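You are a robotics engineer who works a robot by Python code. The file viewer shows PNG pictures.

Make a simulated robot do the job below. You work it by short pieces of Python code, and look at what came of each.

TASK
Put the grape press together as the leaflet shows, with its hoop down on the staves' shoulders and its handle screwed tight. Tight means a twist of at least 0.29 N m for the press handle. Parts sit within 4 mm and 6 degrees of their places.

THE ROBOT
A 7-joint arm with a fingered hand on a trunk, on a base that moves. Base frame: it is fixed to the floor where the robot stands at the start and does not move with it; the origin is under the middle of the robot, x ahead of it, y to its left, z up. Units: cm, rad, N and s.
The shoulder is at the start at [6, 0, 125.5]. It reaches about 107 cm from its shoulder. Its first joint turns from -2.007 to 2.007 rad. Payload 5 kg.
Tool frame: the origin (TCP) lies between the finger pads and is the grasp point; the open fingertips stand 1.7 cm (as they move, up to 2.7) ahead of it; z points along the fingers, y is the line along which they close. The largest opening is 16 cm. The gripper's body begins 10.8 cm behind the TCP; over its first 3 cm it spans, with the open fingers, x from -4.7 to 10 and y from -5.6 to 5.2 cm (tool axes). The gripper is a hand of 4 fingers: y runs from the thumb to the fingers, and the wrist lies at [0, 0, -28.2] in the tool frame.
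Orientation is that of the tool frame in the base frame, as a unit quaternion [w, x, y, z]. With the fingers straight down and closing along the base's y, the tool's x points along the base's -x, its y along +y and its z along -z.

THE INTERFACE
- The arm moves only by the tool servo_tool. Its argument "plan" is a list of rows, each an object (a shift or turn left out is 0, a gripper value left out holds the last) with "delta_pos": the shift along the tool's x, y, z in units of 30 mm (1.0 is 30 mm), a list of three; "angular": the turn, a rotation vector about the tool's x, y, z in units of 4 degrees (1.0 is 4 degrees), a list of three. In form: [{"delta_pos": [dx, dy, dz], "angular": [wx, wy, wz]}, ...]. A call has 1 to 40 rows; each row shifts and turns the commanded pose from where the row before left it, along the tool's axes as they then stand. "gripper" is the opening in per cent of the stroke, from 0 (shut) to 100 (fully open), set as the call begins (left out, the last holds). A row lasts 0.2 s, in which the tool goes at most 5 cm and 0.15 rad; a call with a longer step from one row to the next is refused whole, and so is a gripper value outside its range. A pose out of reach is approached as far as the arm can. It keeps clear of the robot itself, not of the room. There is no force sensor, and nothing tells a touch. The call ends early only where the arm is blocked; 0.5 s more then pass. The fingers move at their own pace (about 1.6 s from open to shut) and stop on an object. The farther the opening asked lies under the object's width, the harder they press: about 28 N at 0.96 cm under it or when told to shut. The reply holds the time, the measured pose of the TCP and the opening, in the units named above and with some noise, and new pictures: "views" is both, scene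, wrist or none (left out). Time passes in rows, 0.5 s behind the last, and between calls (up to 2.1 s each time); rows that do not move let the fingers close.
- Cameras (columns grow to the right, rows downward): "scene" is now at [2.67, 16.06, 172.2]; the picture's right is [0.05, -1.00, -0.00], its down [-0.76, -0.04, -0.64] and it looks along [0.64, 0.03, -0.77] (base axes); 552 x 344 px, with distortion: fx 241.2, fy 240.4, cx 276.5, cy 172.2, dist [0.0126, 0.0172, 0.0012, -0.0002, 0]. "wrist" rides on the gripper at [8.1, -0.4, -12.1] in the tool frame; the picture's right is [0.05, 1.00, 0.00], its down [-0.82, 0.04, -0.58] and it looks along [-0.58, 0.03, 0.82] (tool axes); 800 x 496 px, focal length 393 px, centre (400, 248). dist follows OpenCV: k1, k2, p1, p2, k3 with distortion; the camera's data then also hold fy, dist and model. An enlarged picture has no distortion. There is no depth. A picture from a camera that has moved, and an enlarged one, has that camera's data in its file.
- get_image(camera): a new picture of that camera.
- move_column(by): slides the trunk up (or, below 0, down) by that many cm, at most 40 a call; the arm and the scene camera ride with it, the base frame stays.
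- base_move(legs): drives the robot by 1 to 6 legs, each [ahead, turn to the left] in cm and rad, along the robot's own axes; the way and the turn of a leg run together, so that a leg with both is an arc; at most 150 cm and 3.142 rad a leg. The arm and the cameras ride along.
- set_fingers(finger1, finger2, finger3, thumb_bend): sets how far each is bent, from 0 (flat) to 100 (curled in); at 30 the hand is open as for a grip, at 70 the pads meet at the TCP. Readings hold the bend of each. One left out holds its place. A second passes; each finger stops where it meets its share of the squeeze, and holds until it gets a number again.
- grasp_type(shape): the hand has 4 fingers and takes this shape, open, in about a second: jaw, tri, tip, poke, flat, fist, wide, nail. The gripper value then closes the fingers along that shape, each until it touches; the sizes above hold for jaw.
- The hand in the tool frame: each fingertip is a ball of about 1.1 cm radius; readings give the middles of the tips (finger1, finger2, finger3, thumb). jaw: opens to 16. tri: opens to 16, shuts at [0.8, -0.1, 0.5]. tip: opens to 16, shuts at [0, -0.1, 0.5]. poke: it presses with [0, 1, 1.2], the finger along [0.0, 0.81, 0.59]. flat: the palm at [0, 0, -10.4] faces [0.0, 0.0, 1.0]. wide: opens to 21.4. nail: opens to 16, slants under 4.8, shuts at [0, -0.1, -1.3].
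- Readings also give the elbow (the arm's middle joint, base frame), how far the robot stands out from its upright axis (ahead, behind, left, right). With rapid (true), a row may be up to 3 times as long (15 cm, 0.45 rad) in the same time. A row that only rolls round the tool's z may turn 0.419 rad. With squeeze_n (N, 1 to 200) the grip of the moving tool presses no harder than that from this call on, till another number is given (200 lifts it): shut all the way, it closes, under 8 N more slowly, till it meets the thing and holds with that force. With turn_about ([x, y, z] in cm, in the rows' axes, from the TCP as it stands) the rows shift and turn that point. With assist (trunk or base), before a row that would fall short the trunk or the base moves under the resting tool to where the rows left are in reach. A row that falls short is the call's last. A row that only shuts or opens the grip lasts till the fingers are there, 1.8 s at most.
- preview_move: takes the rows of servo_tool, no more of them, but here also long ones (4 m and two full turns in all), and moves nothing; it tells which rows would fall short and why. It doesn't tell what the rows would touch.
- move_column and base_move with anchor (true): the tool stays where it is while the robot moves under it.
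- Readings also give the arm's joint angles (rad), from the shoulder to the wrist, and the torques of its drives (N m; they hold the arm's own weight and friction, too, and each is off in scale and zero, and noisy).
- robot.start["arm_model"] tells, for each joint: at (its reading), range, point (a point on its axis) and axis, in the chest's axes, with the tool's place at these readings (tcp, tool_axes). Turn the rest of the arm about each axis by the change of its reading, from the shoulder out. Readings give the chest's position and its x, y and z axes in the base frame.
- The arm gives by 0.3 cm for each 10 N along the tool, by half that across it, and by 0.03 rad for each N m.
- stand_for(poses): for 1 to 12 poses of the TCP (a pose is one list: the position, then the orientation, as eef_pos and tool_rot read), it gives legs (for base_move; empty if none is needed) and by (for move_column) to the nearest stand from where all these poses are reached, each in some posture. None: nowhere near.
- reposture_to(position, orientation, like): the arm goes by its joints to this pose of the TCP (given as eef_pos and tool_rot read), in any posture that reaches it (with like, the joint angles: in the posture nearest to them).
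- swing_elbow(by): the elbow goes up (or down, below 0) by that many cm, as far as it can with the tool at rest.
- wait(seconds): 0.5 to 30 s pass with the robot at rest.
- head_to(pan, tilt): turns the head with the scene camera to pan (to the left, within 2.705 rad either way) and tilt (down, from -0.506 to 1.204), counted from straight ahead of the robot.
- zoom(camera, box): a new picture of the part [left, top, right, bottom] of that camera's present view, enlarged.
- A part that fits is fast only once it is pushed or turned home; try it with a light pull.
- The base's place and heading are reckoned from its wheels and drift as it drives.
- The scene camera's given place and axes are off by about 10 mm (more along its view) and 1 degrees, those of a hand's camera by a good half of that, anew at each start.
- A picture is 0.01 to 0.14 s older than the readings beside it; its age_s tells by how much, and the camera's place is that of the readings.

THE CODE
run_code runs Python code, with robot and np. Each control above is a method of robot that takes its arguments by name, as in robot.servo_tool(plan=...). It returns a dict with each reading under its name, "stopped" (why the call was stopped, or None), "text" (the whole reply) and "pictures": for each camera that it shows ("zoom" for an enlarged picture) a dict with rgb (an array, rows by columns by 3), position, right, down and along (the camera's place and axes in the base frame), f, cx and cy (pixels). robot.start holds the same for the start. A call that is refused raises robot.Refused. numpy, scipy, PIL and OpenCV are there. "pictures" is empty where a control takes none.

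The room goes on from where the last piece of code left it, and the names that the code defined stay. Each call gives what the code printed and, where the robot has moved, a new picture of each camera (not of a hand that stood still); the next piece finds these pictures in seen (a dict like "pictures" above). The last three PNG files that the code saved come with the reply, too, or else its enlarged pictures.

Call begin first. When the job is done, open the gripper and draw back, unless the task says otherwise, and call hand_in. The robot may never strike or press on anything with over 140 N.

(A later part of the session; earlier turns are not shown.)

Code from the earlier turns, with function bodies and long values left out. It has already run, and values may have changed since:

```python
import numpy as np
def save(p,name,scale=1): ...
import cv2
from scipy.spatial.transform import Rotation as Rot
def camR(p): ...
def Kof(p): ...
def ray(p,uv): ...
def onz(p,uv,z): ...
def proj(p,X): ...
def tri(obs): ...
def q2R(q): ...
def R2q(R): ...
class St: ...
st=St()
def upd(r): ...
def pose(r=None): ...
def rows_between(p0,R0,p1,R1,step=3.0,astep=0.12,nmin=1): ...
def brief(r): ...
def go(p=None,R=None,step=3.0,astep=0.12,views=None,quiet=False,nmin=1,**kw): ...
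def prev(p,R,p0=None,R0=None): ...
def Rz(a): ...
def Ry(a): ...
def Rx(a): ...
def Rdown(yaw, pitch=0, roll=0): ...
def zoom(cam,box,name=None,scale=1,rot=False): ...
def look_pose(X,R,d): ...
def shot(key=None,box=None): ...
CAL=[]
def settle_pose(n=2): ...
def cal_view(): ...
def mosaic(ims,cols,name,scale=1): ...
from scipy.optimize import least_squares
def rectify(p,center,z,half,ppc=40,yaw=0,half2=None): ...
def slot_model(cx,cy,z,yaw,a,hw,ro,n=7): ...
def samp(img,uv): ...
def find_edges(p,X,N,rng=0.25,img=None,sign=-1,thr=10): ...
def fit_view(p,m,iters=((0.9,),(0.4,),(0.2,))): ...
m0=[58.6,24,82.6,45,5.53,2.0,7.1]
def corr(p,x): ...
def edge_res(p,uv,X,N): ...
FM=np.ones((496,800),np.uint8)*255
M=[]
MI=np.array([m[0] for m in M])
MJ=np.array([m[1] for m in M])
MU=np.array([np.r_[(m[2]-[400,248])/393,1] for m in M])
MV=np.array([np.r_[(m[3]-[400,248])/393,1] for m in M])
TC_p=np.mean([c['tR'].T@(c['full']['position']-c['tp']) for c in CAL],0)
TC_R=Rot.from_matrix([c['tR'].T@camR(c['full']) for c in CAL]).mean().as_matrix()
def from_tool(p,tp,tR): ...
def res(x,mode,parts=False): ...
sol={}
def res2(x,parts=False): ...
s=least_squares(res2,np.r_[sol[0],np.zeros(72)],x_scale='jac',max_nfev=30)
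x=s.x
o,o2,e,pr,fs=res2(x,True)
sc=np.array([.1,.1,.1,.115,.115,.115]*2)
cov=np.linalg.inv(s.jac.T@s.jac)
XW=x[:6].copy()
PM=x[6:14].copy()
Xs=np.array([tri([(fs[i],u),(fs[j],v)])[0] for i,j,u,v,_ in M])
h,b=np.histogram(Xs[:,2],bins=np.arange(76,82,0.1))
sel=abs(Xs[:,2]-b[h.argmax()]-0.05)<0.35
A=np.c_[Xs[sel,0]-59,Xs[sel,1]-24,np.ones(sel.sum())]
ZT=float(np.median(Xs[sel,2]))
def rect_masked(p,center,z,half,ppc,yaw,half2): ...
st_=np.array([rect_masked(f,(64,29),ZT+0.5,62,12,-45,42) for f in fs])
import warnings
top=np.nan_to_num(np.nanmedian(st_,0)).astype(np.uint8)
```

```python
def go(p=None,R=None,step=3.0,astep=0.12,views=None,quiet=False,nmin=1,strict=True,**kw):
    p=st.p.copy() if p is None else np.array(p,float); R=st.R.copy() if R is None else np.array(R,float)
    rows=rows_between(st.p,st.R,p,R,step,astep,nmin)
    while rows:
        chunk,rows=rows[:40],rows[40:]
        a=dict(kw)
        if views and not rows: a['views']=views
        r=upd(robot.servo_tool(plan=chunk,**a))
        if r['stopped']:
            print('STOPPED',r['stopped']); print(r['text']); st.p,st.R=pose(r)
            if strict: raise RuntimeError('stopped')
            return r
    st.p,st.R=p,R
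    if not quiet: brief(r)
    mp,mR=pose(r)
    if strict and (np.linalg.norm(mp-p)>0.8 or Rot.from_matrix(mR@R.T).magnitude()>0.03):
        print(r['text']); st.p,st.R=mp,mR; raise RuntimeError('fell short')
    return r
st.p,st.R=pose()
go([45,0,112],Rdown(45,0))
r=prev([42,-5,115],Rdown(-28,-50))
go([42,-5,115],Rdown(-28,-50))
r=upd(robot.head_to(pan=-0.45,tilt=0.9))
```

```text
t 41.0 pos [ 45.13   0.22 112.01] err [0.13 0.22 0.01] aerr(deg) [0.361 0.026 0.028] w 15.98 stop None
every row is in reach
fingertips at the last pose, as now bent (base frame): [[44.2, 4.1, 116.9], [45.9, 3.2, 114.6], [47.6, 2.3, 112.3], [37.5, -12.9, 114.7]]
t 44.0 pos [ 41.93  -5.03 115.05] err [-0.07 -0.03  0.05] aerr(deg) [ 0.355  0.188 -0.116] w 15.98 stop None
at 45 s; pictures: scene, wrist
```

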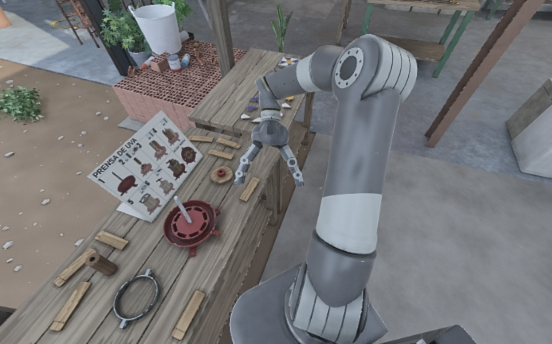

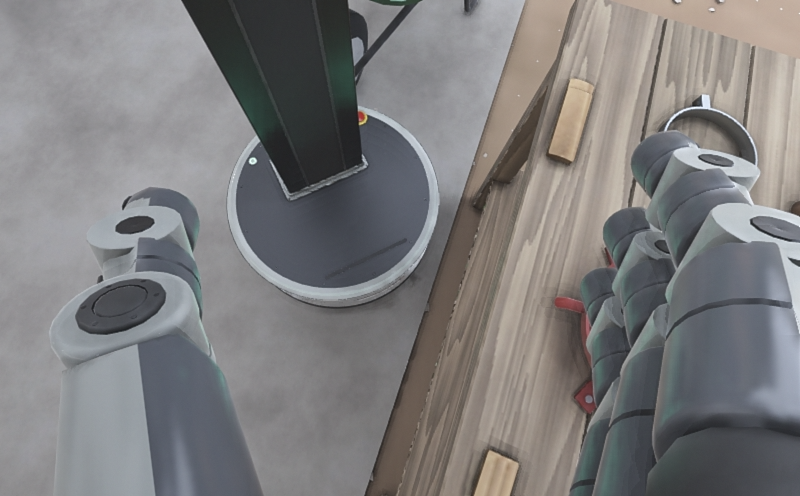

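```python
def grip(g,**kw):
    r=upd(robot.servo_tool(plan=[{'delta_pos':[0,0,0]}]*2,gripper=float(g),**kw)); return r
def plane_view(p,O,ex,ey,xr,yr,ppc=20):
    u=np.arange(xr[0],xr[1],1/ppc)+0.5/ppc; v=np.arange(yr[0],yr[1],1/ppc)+0.5/ppc
    U,V=np.meshgrid(u,v); X=np.array(O)+U.reshape(-1,1)*ex+V.reshape(-1,1)*ey
    uv=(proj(p,X)-0.5).astype(np.float32)
    return cv2.remap(p['rgb'],uv[:,0].reshape(U.shape),uv[:,1].reshape(U.shape),cv2.INTER_LINEAR)
ims=[];ws=[]
HS={}
for shape,gs in (('jaw',(24,7)),('tip',(100,40,24,7)),('nail',(24,7)),('tri',(24,))):
    r=upd(robot.grasp_type(shape=shape))
    for g in gs:
        r=grip(g); r=upd(robot.wait(seconds=1.0)); print(shape,g,r['width'],r['bend'],r['fingertips'])
        z=robot.zoom(camera='scene',box=[215,120,325,200])['pictures']['zoom']
        tp,tR=pose()
        im=plane_view(z,tp,-tR[:,1],tR[:,2],(-15,15),(-16,6),18)
        for k in range(-14,15,2): cv2.line(im,(int((k+15)*18),0),(int((k+15)*18),8),(255,0,0),1)
        for k in range(-16,6,2): cv2.line(im,(0,int((k+16)*18)),(8,int((k+16)*18)),(255,0,0),1)
        cv2.putText(im,f'{shape} {g}',(10,380),0,0.8,(255,255,0),2)
        ims.append(im); w=shot()[0]; ws.append(w['rgb']); HS[shape,g]=(r,w,z)
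mosaic(ims,3,'a.png'); mosaic(ws,3,'b.png',0.7)
```

```text
jaw 24 3.76 [61.0, 61.0, 61.0, 61.0] [[2.99, 2.86, 0.58], [0.06, 2.9, 0.6], [-3.03, 2.85, 0.68], [0.01, -3.2, 0.52]]
jaw 7 1.2 [67.0, 68.0, 67.0, 67.0] [[2.93, 1.58, 0.59], [-0.02, 1.61, 0.6], [-2.96, 1.64, 0.58], [0.06, -1.77, 0.38]]
tip 100 15.97 [2.0, 30.0, 2.0, 30.0] [[2.89, 12.31, -1.32], [0.04, 8.97, 0.68], [-3.02, 12.42, -1.4], [-0.01, -9.24, 0.37]]
tip 40 6.41 [3.0, 54.0, 2.0, 54.0] [[2.93, 12.18, -1.16], [-0.02, 4.14, 0.67], [-3.03, 12.3, -1.28], [0.0, -4.57, 0.46]]
tip 24 3.82 [2.0, 60.0, 2.0, 60.0] [[3.03, 12.23, -1.28], [0.0, 3.0, 0.62], [-2.97, 12.2, -1.32], [-0.05, -3.21, 0.42]]
tip 7 1.07 [2.0, 68.0, 2.0, 67.0] [[3.05, 12.27, -1.36], [0.01, 1.62, 0.65], [-3.04, 12.35, -1.44], [-0.02, -1.91, 0.44]]
nail 24 3.82 [3.0, 65.0, 1.0, 50.0] [[2.95, 12.11, -1.22], [0.04, 2.92, -1.13], [-3.03, 12.51, -1.52], [-0.03, -3.23, -1.4]]
nail 7 1.12 [2.0, 72.0, 2.0, 58.0] [[2.97, 12.32, -1.45], [0.01, 1.56, -1.19], [-2.97, 12.33, -1.51], [0.03, -1.97, -1.33]]
tri 24 3.88 [60.0, 61.0, 5.0, 60.0] [[2.96, 3.02, 0.58], [-0.05, 2.85, 0.54], [-2.96, 12.07, -0.95], [-0.02, -3.13, 0.37]]
at 77 s; pictures: scene, wrist, a.png, b.png
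```

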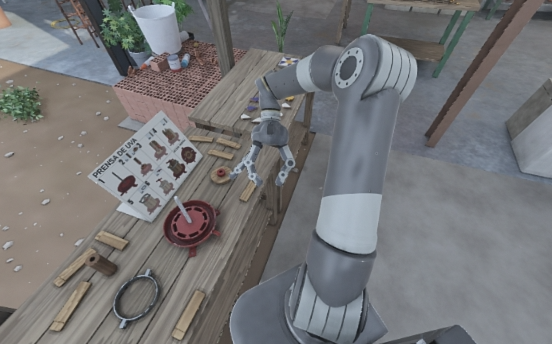

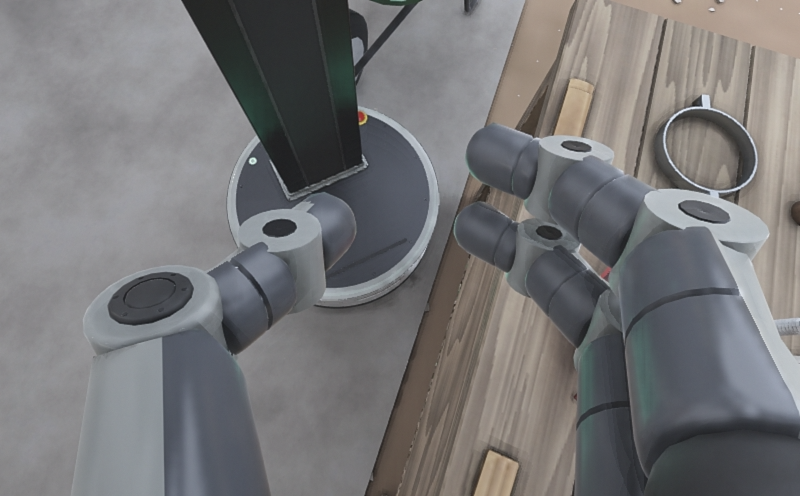

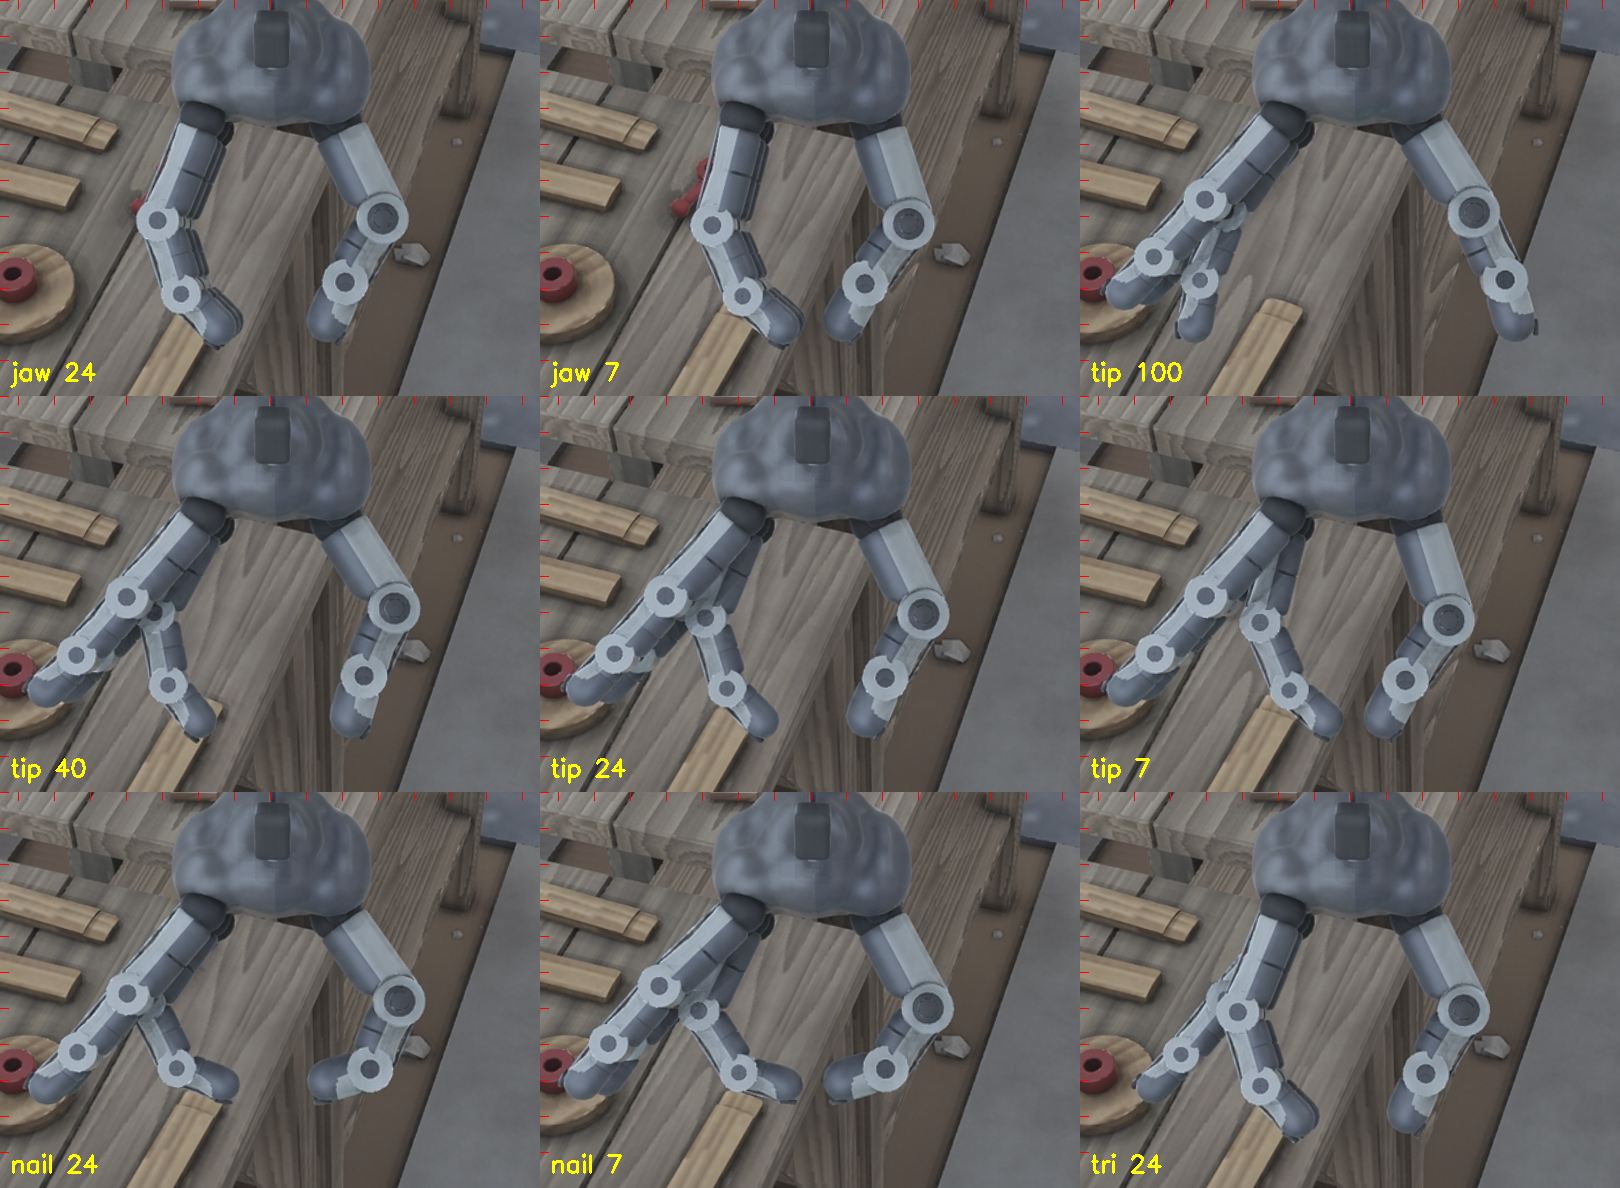

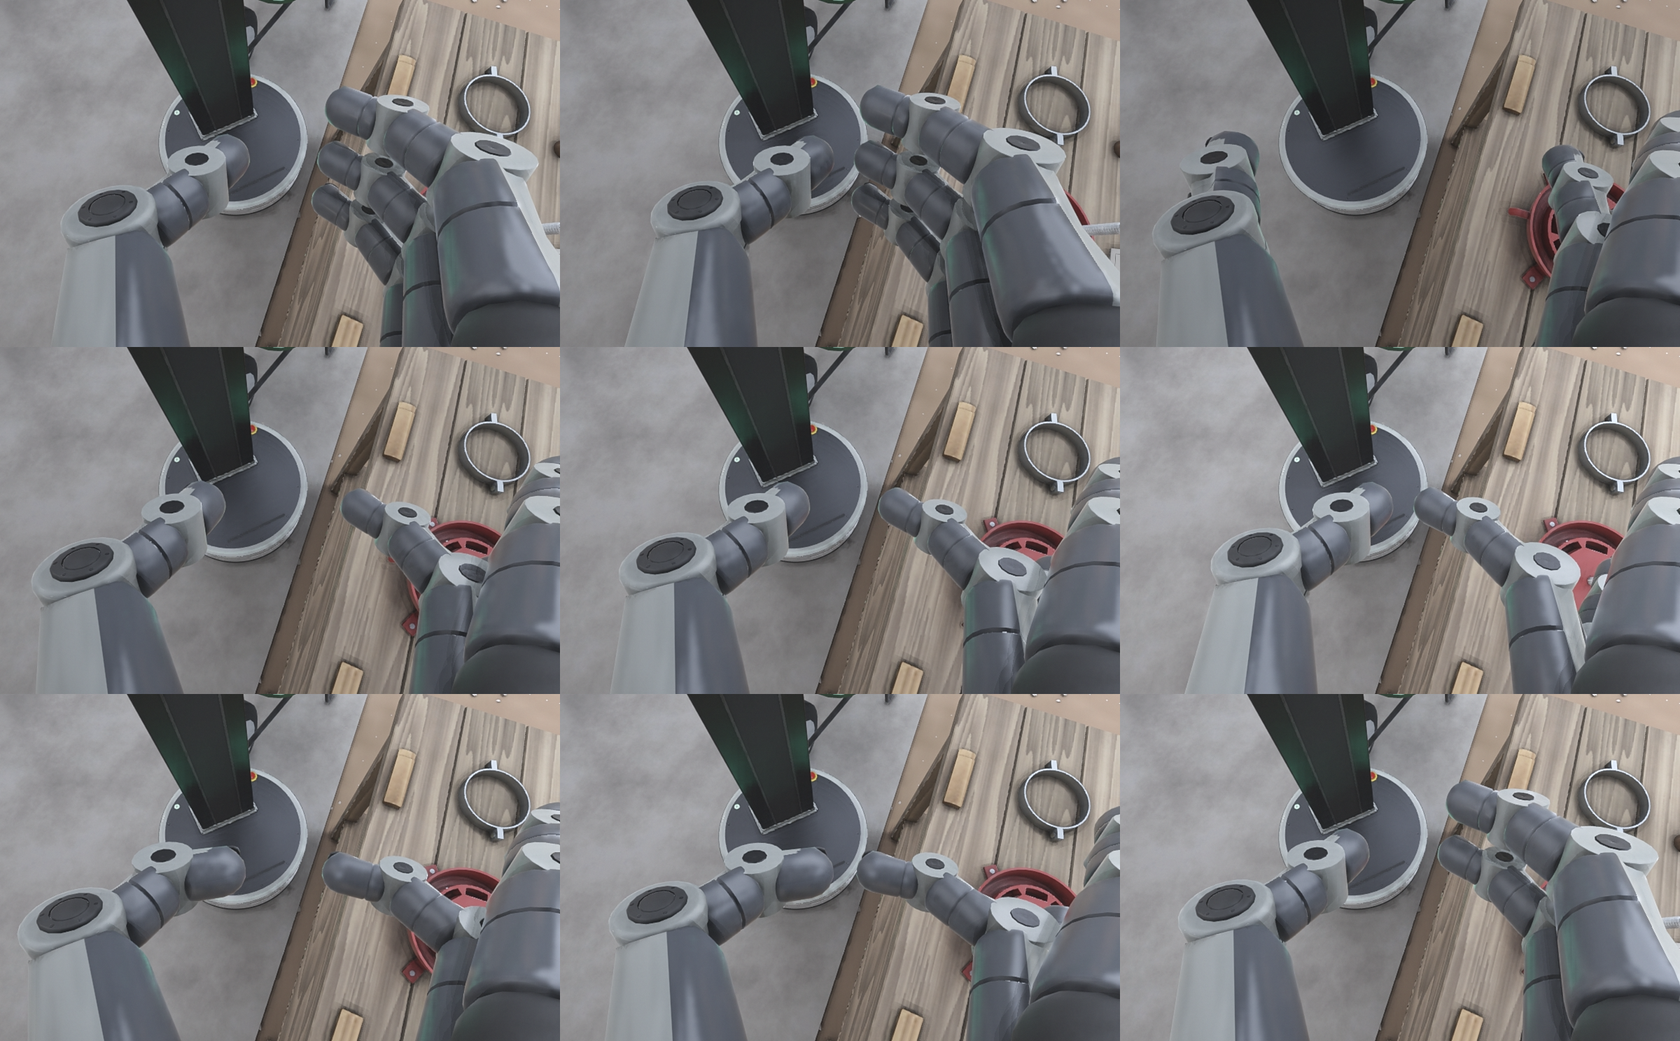

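```python
PC=np.array([PM[0],PM[1]]); PY=PM[3]   # press centre, heading of table's Y
def TP(X,Y,z): return np.r_[PC+(Rz(PY-90)@[X,Y,0])[:2],z]
def PT(p): p=np.array(p,float); return np.r_[(Rz(90-PY)@np.r_[p[:2]-PC,0])[:2],p[2]]
def fix(p,tp=None,tR=None):
    # calibrated wrist picture; pose = mean of camera's and tool's readings
    if tp is None: tp,tR=pose()
    t=from_tool(p,tp,tR); q=dict(p)
    if np.linalg.norm(t['position']-p['position'])<0.6:
        q['position']=(t['position']+p['position'])/2
        q['right'],q['down'],q['along']=Rot.from_matrix([camR(t),camR(p)]).mean().as_matrix().T
    else: print('pose mismatch',t['position']-p['position'])
    q=corr(q,XW); q['raw']=p; q['tp']=tp; q['tR']=tR; return q
def wshot(X=None,half=None,box=None):
    p=fix(shot()[0])
    if X is None and box is None: return p
    if box is None:
        uv=proj(p,X)[0]; h=half; v=half*0.62
        u0=np.clip(uv[0],h,800-h); v0=np.clip(uv[1],v,496-v); box=[u0-h,v0-v,u0+h,v0+v]
    z=fix(shot(box=box)[0]); z['full']=p; return z
upd(robot.grasp_type(shape='jaw')); grip(100)
upd(robot.head_to(pan=0.15,tilt=1.0))
go([44,5,113],Rdown(44,-5))
SL=[]
R=Rdown(PY,-10); X=TP(0,-6.2,83)
for d,dx in ((40,0),(26,0),(26,3.5),(26,-3.5)):
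    go(look_pose(X,R,d)+R[:,1]*dx,R); upd(robot.wait(seconds=0.5))
    SL.append(wshot(X,70)); SL[-1]['wide']=wshot(TP(0,0,83.5),150)
mosaic([s['rgb'] for s in SL],2,'a.png')
```

```text
t 82.7 pos [ 43.92   5.07 112.88] err [-0.08  0.07 -0.12] aerr(deg) [-0.263  0.458  0.087] w 15.98 stop None
t 83.9 pos [ 46.97  11.21 105.67] err [-0.041 -0.061 -0.163] aerr(deg) [-0.029  0.265 -0.1  ] w 15.98 stop None
t 85.8 pos [50.95 15.96 93.11] err [-0.061  0.232 -0.068] aerr(deg) [ 0.014  0.159 -0.096] w 15.98 stop None
t 87.1 pos [48.56 18.3  93.4 ] err [-0.015  0.058  0.222] aerr(deg) [ 0.06   0.044 -0.135] w 15.98 stop None
t 88.7 pos [53.5  13.24 93.22] err [0.054 0.025 0.042] aerr(deg) [ 0.234  0.249 -0.009] w 15.98 stop None
at 89 s; pictures: scene, wrist, a.png
```

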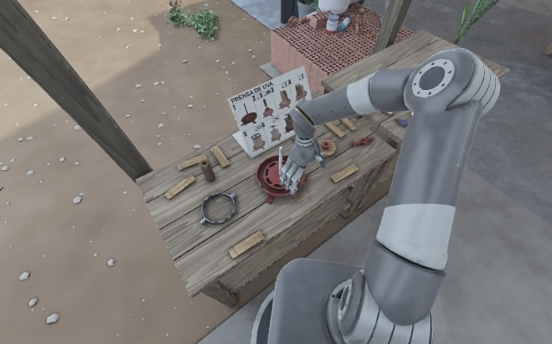

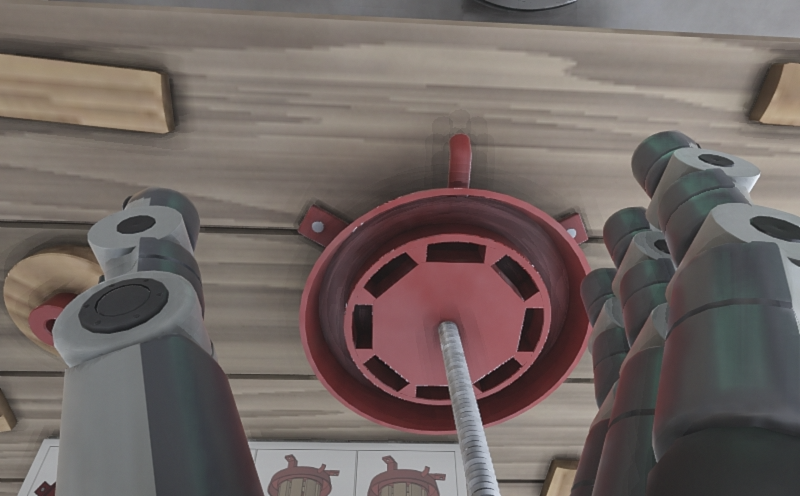

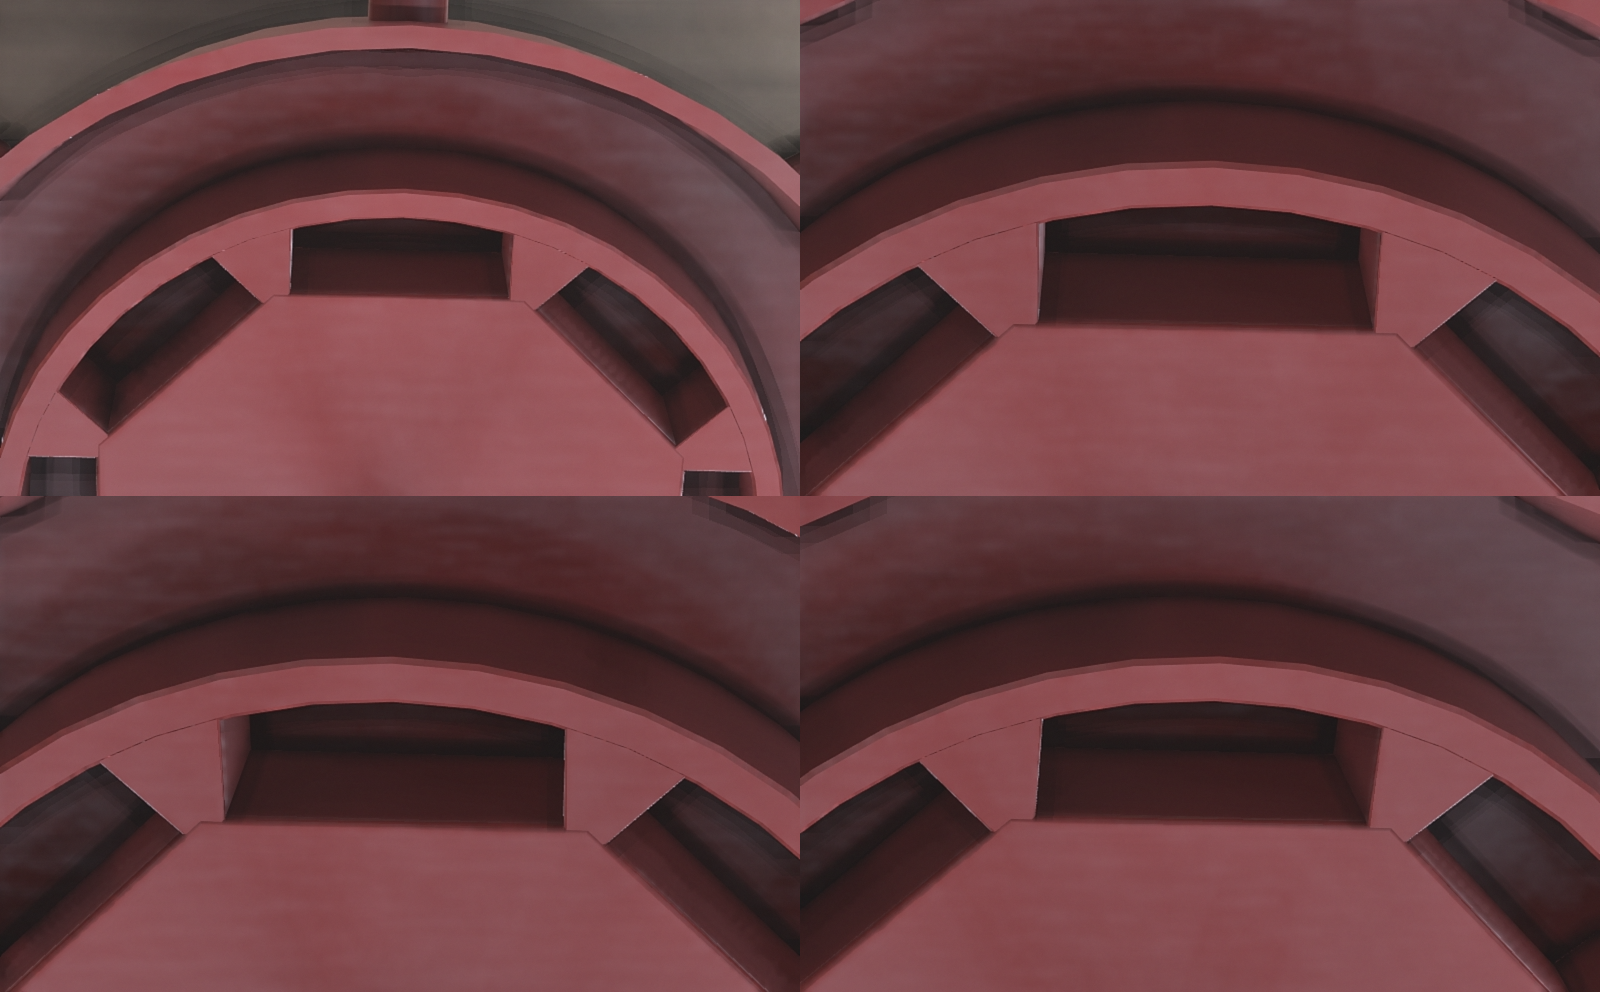

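```python
def onplane(p,uv,O,n):
    o,v=ray(p,uv); return o+v*((np.array(O)-o)@n)/(v@n)
nY=Rz(PY)[:,0]
for s,(t,b) in zip(SL,[((400,297),(400,249)),((407,329),(407,255)),((400,826-496),(400,752-496)),((400,824-496),(400,751-496))]):
    print(PT(onplane(s,t,TP(0,-5.44,83),nY)),PT(onplane(s,b,TP(0,-5.44,83),nY)),PT(onz(s,t,83.52)))
go(st.p+[-2,-2,14])
VA=[]
XA=TP(-28.6,-15.8,78.6)
for yaw,pit,d in ((PY+90,-30,27),(PY+90,15,27),(PY+180,-30,27),(PY+180,15,27),(PY+135,-15,27)):
    R=Rdown(yaw,pit); p=look_pose(XA,R,d); print(yaw,pit,p); prev(p,R)
```

```text
[-0.024 -5.44  83.444] [-0.074 -5.44  81.426] [-0.021 -5.478 83.52 ]
[-0.096 -5.44  83.59 ] [-0.151 -5.44  81.551] [-0.099 -5.404 83.52 ]
[-0.046 -5.44  83.611] [ 0.141 -5.44  81.576] [-0.037 -5.394 83.52 ]
[ 0.015 -5.44  83.582] [-0.295 -5.44  81.568] [ 0.002 -5.408 83.52 ]
t 90.7 pos [ 51.46  11.17 107.12] err [ 0.014 -0.045 -0.058] aerr(deg) [0.244 0.252 0.097] w 15.98 stop None
134.09430231717582 -30 [29.048 32.685 90.945]
every row is in reach
fingertips at the last pose, as now bent (base frame): [[24.6, 24.5, 92.1], [22.8, 26.3, 90.6], [20.9, 28.2, 89.2], [35.7, 39.1, 90.8]]
134.09430231717582 15 [34.813 26.734 86.258]
every row is in reach
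fingertips at the last pose, as now bent (base frame): [[30.2, 18.7, 85.1], [28.1, 20.7, 85.8], [26.1, 22.8, 86.7], [41.2, 33.4, 86.0]]
224.09430231717582 -30 [28.507 34.837 90.945]
would fall short: row 7 (row 7: joint 4 at its end (1 is at the shoulder); short by 4.0 cm and 0.349 rad; the last pose is in reach with the trunk moved by 5.0 cm; with assist the robot looks for a place from which the rows are in reach)
fingertips at the last pose, as now bent (base frame): [[36.8, 30.5, 92.1], [35.0, 28.8, 90.5], [33.0, 26.9, 89.1], [22.2, 41.7, 90.9]]
224.09430231717582 15 [34.458 40.602 86.258]
would fall short: row 4, 5, 6, 7 (row 4: joint 7 at its end (1 is at the shoulder); short by 1.3 cm and 0.105 rad; another posture of the arm reaches the last pose; with assist the robot looks for a place from which the rows are in reach)
fingertips at the last pose, as now bent (base frame): [[42.6, 36.2, 85.0], [40.5, 34.2, 85.7], [38.4, 32.2, 86.6], [27.9, 47.3, 86.1]]
179.09430231717582 -15 [32.366 33.823 90.132]
every row is in reach
fingertips at the last pose, as now bent (base frame): [[35.2, 24.9, 90.5], [32.3, 25.0, 89.6], [29.4, 25.0, 89.0], [32.5, 43.2, 90.0]]
at 91 s; pictures: scene, wrist
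```

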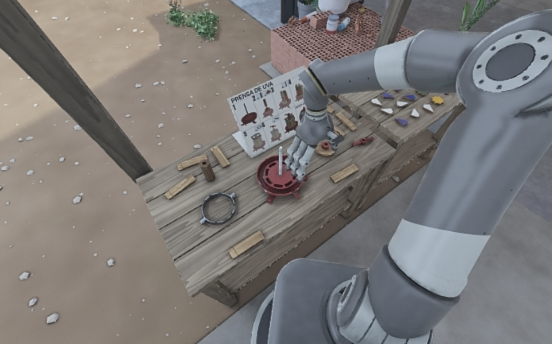

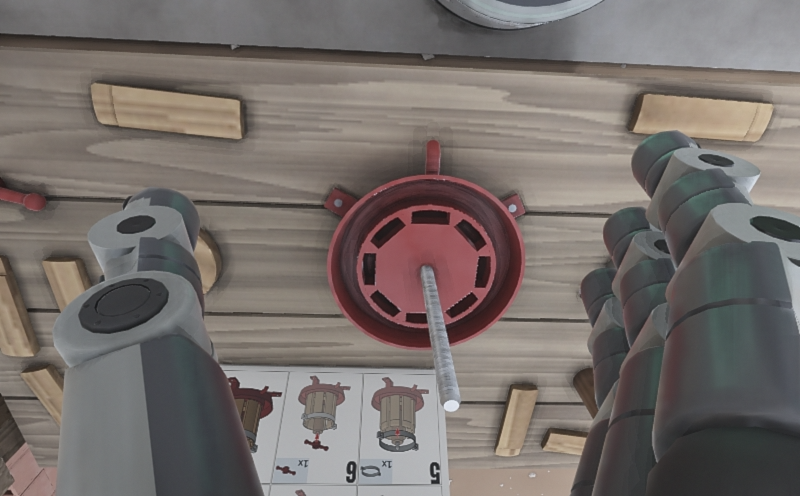

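```python
XB=TP(26.6,-15.2,78.6); VB=[]
go(TP(24,-17,104),Rdown(PY,0))
for yaw,pit,d in ((PY,-33,27),(PY,20,28),(PY+90,15,28),(PY+90,-33,27),(PY-55,15,28)):
    R=Rdown(yaw,pit); p=look_pose(XB,R,d); go(p,R); upd(robot.wait(seconds=0.5))
    VB.append(wshot(XB,135))
for i,k in enumerate((0,1,2)): save(VB[k],'abc'[i]+'.png',1.5)
```

```text
t 92.5 pos [ 63.52  -5.   103.88] err [ 0.079  0.122 -0.12 ] aerr(deg) [0.19  0.448 0.062] w 15.98 stop None
t 94.0 pos [66.17 -6.51 90.96] err [-0.033  0.121 -0.047] aerr(deg) [-0.068  0.561 -0.17 ] w 15.98 stop None
t 96.7 pos [ 58.75 -13.72  85.91] err [-0.015  0.159 -0.034] aerr(deg) [ 0.284  0.235 -0.124] w 15.98 stop None
t 99.0 pos [ 64.61 -13.36  86.12] err [-9.601 -0.336 -0.777] aerr(deg) [  3.546   0.405 -55.746] w 15.98 stop None
t: 99.0
eef_pos: [64.61, -13.36, 86.12]
tool_rot: [0.127, -0.624, 0.765, 0.097]
width: 15.98
shape: jaw
bend: [30.0, 30.0, 30.0, 29.0]
fingertips: [[2.91, 8.98, 0.55], [-0.01, 9.03, 0.68], [-2.97, 8.99, 0.63], [-0.03, -9.24, 0.38]]
joint angles: [1.068, 1.454, 1.131, 1.518, -1.415, 1.14, -3.012]
joint torques: [1.08, -25.78, 14.04, -2.6, 0.53, 0.11, 0.23]
elbow: [27.71, -31.97, 128.73]
out of reach, approached as far as the arm can: row 6 (row 6: joint 7 at its end (1 is at the shoulder); short by 0.8 cm and 0.07 rad)
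joints allow a turn about the tool's z of: [6.283, 0.0]
trunk travel left (down, up): [-86.4, 12.6]
robot x, y, heading: [0.17, 0.27, -0.004]
stands out: [75.5, 30.2, 34.5, 40.1]
chest position: [0.06, 0.09, 125.87]
chest axes: [[1.0, 0.0, -0.0001], [0.0, 1.0, -0.0001], [0.0001, 0.0001, 1.0]]
head pan, tilt: [0.15, 1.0]
Traceback (most recent call last):
  File "code20", line 5, in <module>
    R=Rdown(yaw,pit); p=look_pose(XB,R,d); go(p,R); upd(robot.wait(seconds=0.5))
                                           ~~^^^^^
  File "code16", line 19, in go
    print(r['text']); st.p,st.R=mp,mR; raise RuntimeError('fell short')
                                       ^^^^^^^^^^^^^^^^^^^^^^^^^^^^^^^^
RuntimeError: fell short
at 99 s; pictures: scene, wrist, 180_zoom.png, 184_zoom.png
```

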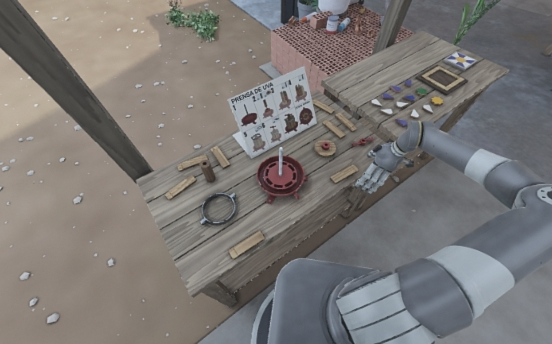

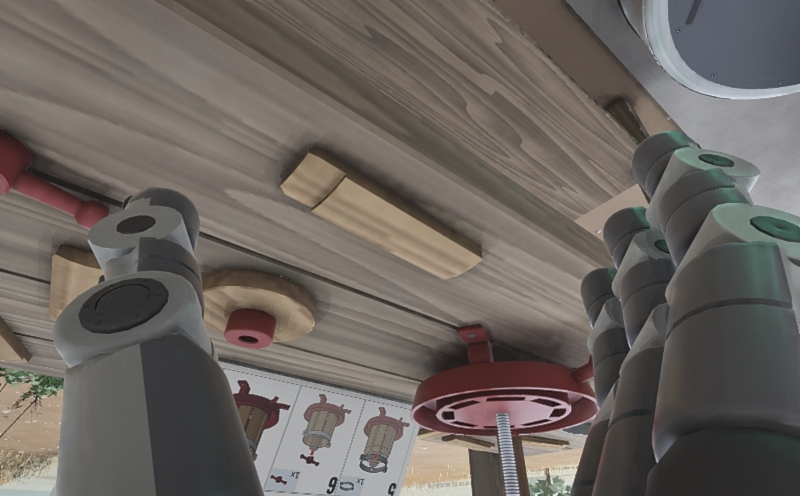

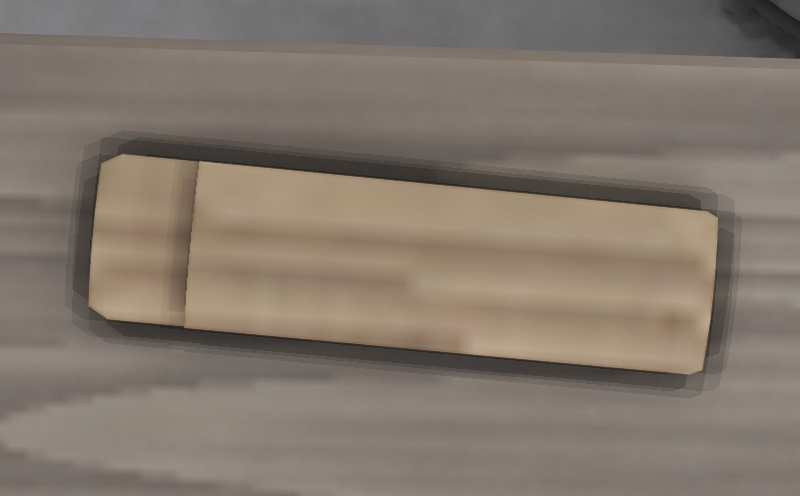

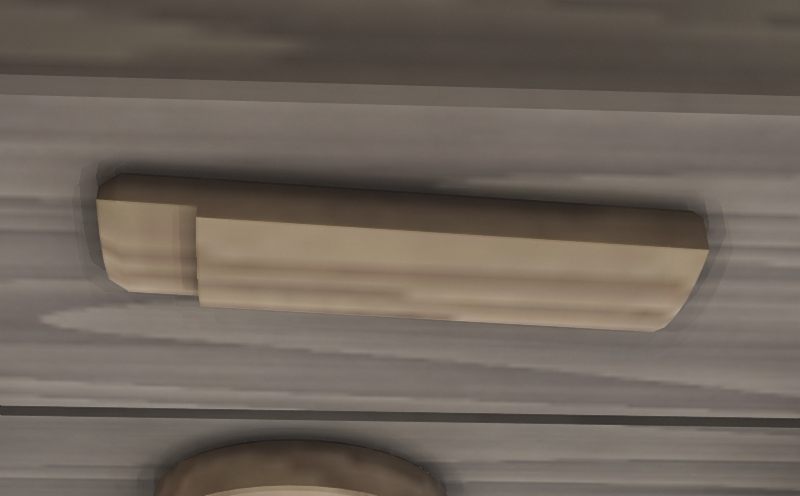

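```python
AM=robot.start['arm_model']
def check(rows):
    t=robot.preview_move(plan=rows)['text']
    return t.startswith('every row'),t.split('\n')[0]
_go=go
def go(p=None,R=None,step=3.0,astep=0.12,pre=True,**kw):
    p=st.p.copy() if p is None else np.array(p,float); R=st.R.copy() if R is None else np.array(R,float)
    if pre and (np.linalg.norm(p-st.p)>1.5 or Rot.from_matrix(R@st.R.T).magnitude()>0.05):
        rows=rows_between(st.p,st.R,p,R,step,astep)
        if len(rows)>40: rows=rows_between(st.p,st.R,p,R,step*2,astep*2)
        ok,t=check(rows)
        if not ok: raise RuntimeError('preview: '+t)
    return _go(p,R,step,astep,**kw)
a,b=VB[0],VB[1]
pts=dict(sh_near=((198,161),(196,217)),sh_far=((184,328),(199,306)),top_near=((101,163),(96,199)),bot_near=((718,218),(709,251)),bot_far_ch=((690,374),(654,332)),top_far_ch=((108,319),(128,291)))
for k,(u,v) in pts.items():
    X,e=tri([(a,u),(b,v)]); print(k,PT(X),e[0])
im=rectify(a,XB,78.95,8,90,PY-90-3,3); save(im,'a.png')
Xn=tri([(a,pts['sh_near'][0]),(b,pts['sh_near'][1])])[0]; Xb=tri([(a,pts['bot_near'][0]),(b,pts['bot_near'][1])])[0]
u=Rz(PY-90-3)[:,0]; n=Rz(PY-3)[:,0]
im=plane_view(b,Xn,u,np.array([0,0,-1.]),(-13,3),(-1.5,2),90); save(im,'b.png')
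```

```text
sh_near [ 31.264 -17.075  79.178] 0.010658774768233379
sh_far [ 31.536 -13.278  79.165] 0.0417211396958179
top_near [ 33.561 -16.991  78.67 ] 0.02376699459348707
bot_near [ 19.312 -16.087  79.13 ] 0.03147358011271368
bot_far_ch [ 19.844 -12.466  79.204] 0.008137791732362079
top_far_ch [ 33.321 -13.416  78.845] 0.044776192092271856
at 99 s; pictures: a.png, b.png
```

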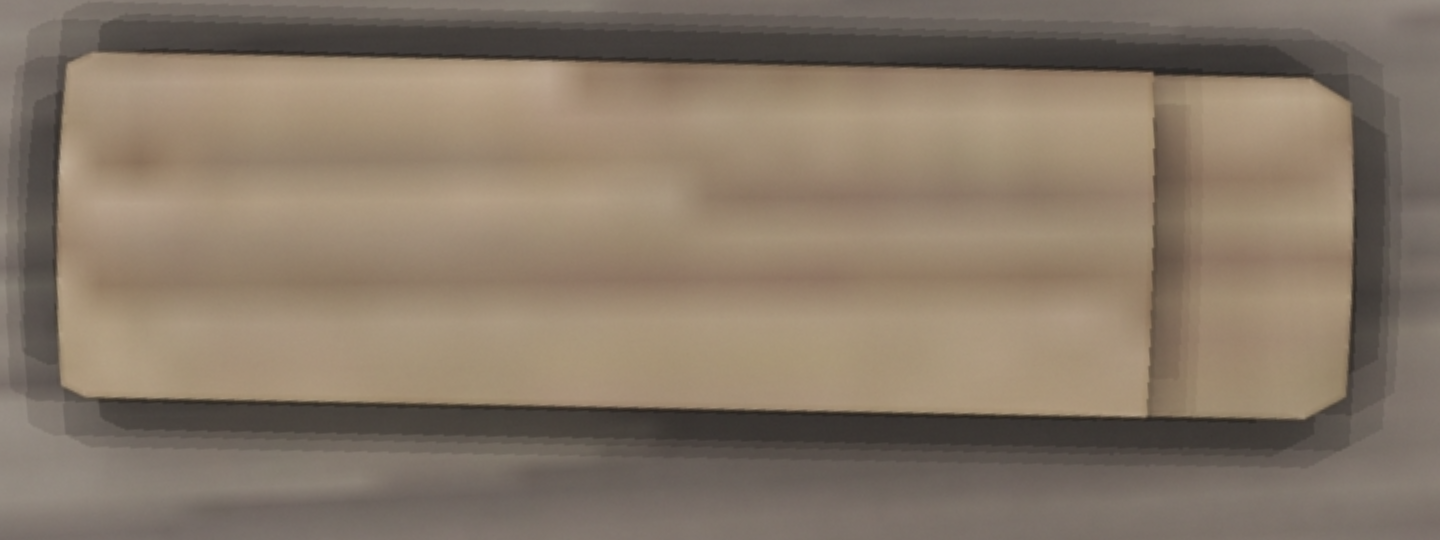

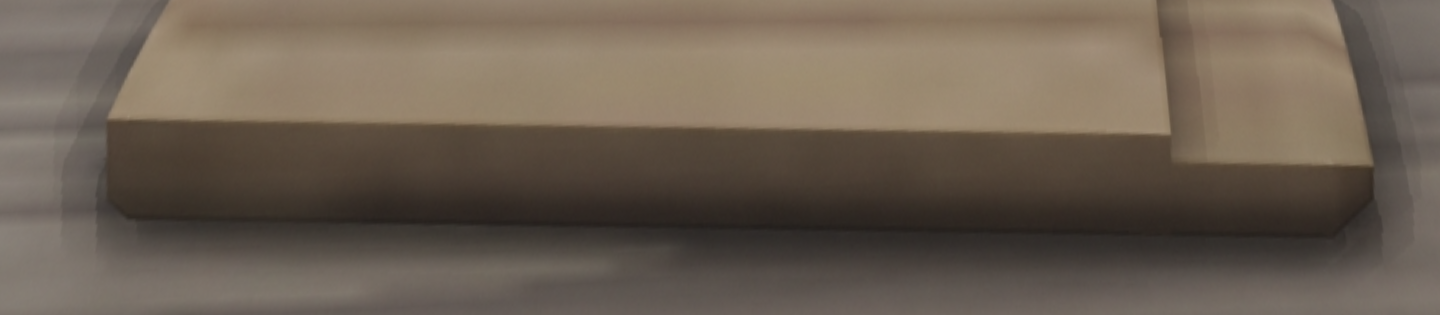

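```python
AP=np.array(AM['point']);AX=np.array(AM['axis']);AX/=np.linalg.norm(AX,axis=1)[:,None];A0=np.array(AM['at']);AR=np.array(AM['range'])
def fk(q):
    R=np.eye(3);t=np.zeros(3);pts=[];axs=[]
    for i in range(7):
        pts.append(R@AP[i]+t);axs.append(R@AX[i])
        Ri=Rot.from_rotvec(AX[i]*(q[i]-A0[i])).as_matrix(); t=R@(AP[i]-Ri@AP[i])+t; R=R@Ri
    return R@np.array(AM['tcp'])+t,R@np.array(AM['tool_axes']).T,np.array(pts),np.array(axs)
def chest(r=None):
    r=r or st.last; return np.array(r['chest position']),np.array(r['chest axes']).T
def fkb(r=None):
    r=r or st.last; p,R,_,_=fk(r['joint angles']); c,CR=chest(r); return c+CR@p,CR@R
print(fkb()[0],pose()[0],np.degrees(Rot.from_matrix(fkb()[1]@pose()[1].T).as_rotvec()))
def ik(p,R,q0,c=None,CR=None,w=0.3):
    if c is None: c,CR=chest()
    pt=CR.T@(p-c);Rt=CR.T@R; q0=np.clip(np.array(q0,float),AR[:,0]+0.02,AR[:,1]-0.02)
    def f(q):
        a,b,_,_=fk(q); return np.r_[a-pt,30*Rot.from_matrix(b@Rt.T).as_rotvec(),w*(q-q0)]
    s=least_squares(f,q0,bounds=(AR[:,0],AR[:,1])); return s.x,np.linalg.norm(s.fun[:6])
go(st.p+[-4,0,22])
go(TP(10,-22,112),Rdown(0))
print(st.last['text'])
ims=[]
for pan,tilt in ((2.6,0.95),(1.7,0.95),(0.9,0.7),(-1.0,0.9),(-2.2,0.9),(0.8,0.0)):
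    r=upd(robot.head_to(pan=pan,tilt=tilt)); ims.append(r['pictures']['scene']['rgb'])
mosaic(ims,3,'a.png')
upd(robot.head_to(pan=0.15,tilt=1.0));
```

```text
[ 64.677 -13.342  86.16 ] [ 64.61 -13.36  86.12] [-0.073 -0.022 -0.157]
Traceback (most recent call last):
  File "code22", line 20, in <module>
    go(st.p+[-4,0,22])
    ~~^^^^^^^^^^^^^^^^
  File "code21", line 13, in go
    if not ok: raise RuntimeError('preview: '+t)
               ^^^^^^^^^^^^^^^^^^^^^^^^^^^^^^^^^
RuntimeError: preview: would fall short: row 8 (row 8: joint 7 at its end (1 is at the shoulder); short by 1.9 cm and 0.017 rad; another posture of the arm reaches the last pose; with assist the robot looks for a place from which the rows are in reach)
at 99 s; pictures: scene, wrist
```

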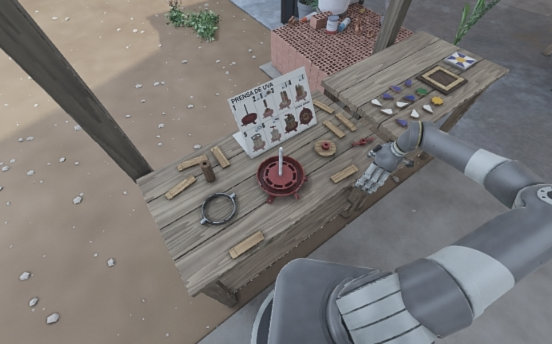

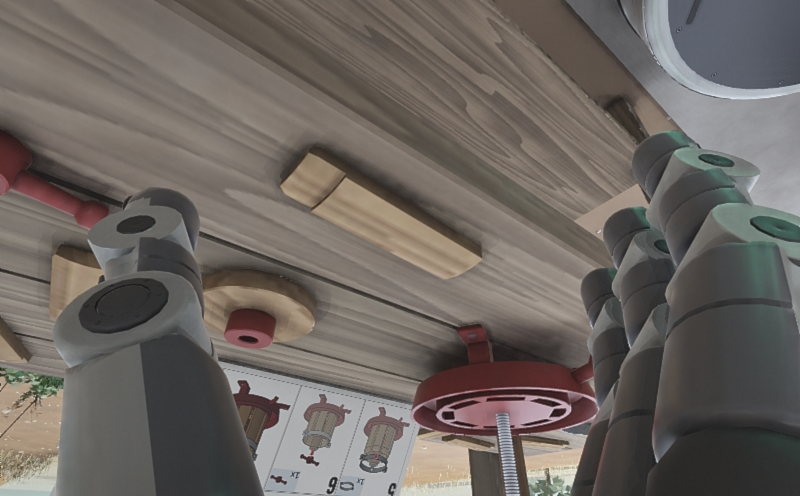

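```python
go(st.p+[-4,0,22],Rdown(40,5))
go(TP(15,-22,112),Rdown(0))
print(st.last['text'])
ims=[]
for pan,tilt in ((2.6,0.95),(1.7,0.95),(0.9,0.7),(-1.0,0.9),(-2.2,0.9),(0.8,0.0)):
    r=upd(robot.head_to(pan=pan,tilt=tilt)); ims.append(r['pictures']['scene']['rgb'])
mosaic(ims,3,'a.png')
upd(robot.head_to(pan=0.15,tilt=1.0));
```

```text
t 101.0 pos [ 60.74 -13.22 108.18] err [0.13 0.14 0.06] aerr(deg) [ 0.171 -0.054 -0.441] w 15.98 stop None
t 102.6 pos [ 53.53  -1.99 112.06] err [-0.058  0.147  0.06 ] aerr(deg) [-0.344  0.    -0.115] w 15.98 stop None
t: 102.6
eef_pos: [53.53, -1.99, 112.06]
tool_rot: [0.0, 0.001, 1.0, -0.003]
width: 15.98
shape: jaw
bend: [30.0, 30.0, 30.0, 29.0]
fingertips: [[2.91, 8.98, 0.55], [-0.01, 9.03, 0.68], [-2.97, 8.99, 0.63], [-0.03, -9.24, 0.38]]
joint angles: [1.077, 0.75, 1.389, 1.967, -1.216, 1.381, -1.309]
joint torques: [0.47, -15.37, 9.92, -8.74, 0.14, 0.18, 0.2]
elbow: [22.12, -21.99, 153.12]
joints allow a turn about the tool's z of: [4.712, -1.745]
trunk travel left (down, up): [-86.4, 12.6]
robot x, y, heading: [0.17, 0.27, -0.004]
stands out: [59.1, 30.2, 34.5, 34.5]
chest position: [0.02, -0.04, 125.58]
chest axes: [[1.0, 0.0, -0.0002], [0.0, 1.0, 0.0], [0.0002, 0.0, 1.0]]
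head pan, tilt: [0.15, 1.0]
at 117 s; pictures: scene, wrist, a.png
```

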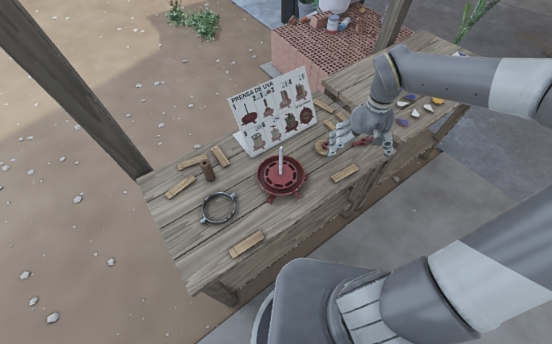

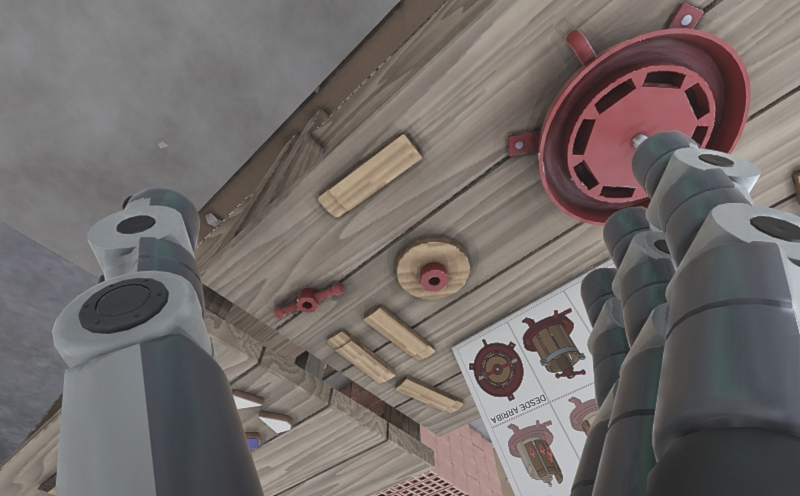

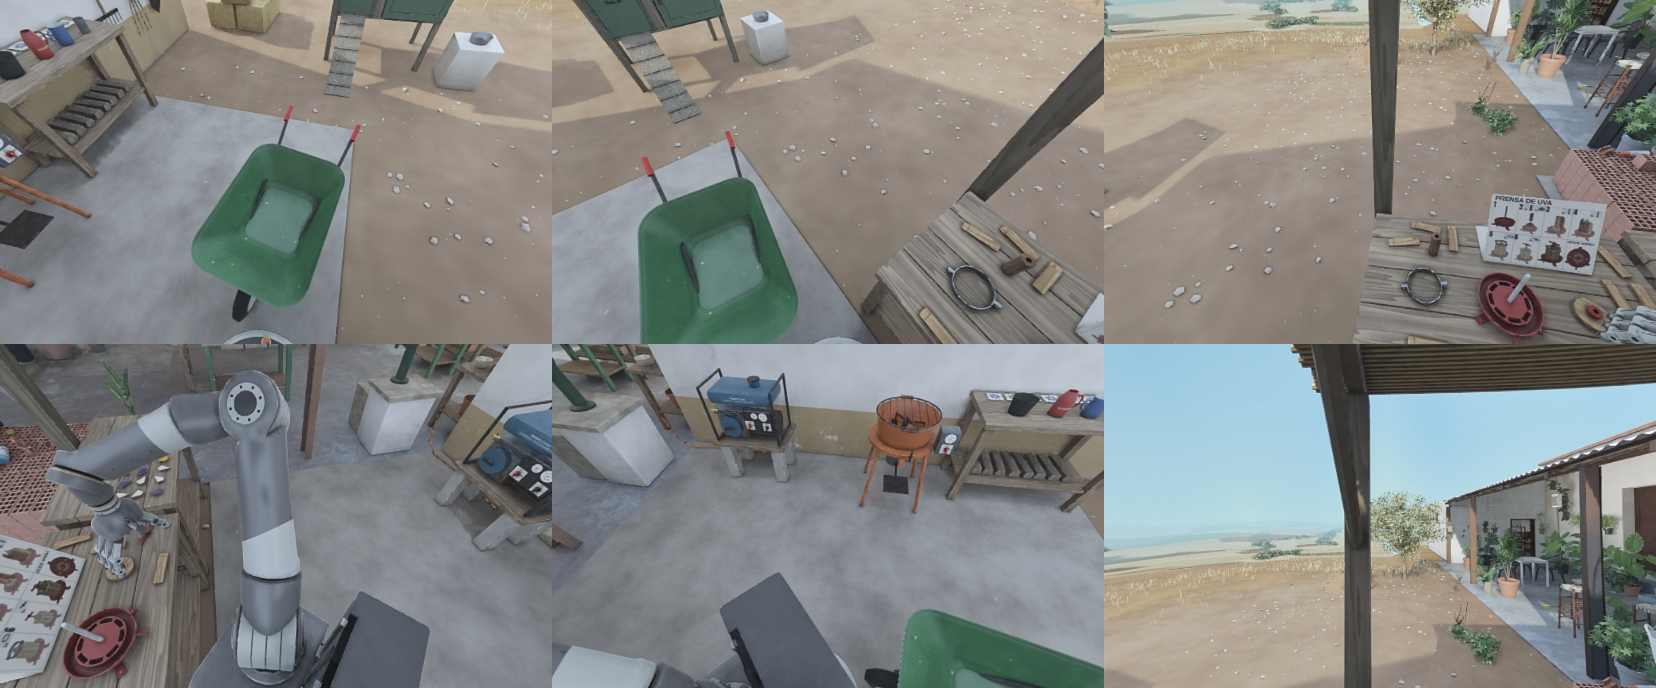

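```python
XL=TP(26,23,91)
R=Rdown(PY-5,20); p=look_pose(XL,R,40); print(PT(p)); go(p,R); upd(robot.wait(seconds=0.5))
L0=wshot()
save(L0['rgb'][::-1,::-1].copy(),'a.png',1.5)
```

```text
[ 24.951   1.901 105.177]
t 119.3 pos [ 77.66   7.5  104.96] err [-0.018  0.153 -0.217] aerr(deg) [-0.195  0.267 -0.198] w 15.98 stop None
at 120 s; pictures: scene, wrist, a.png
```

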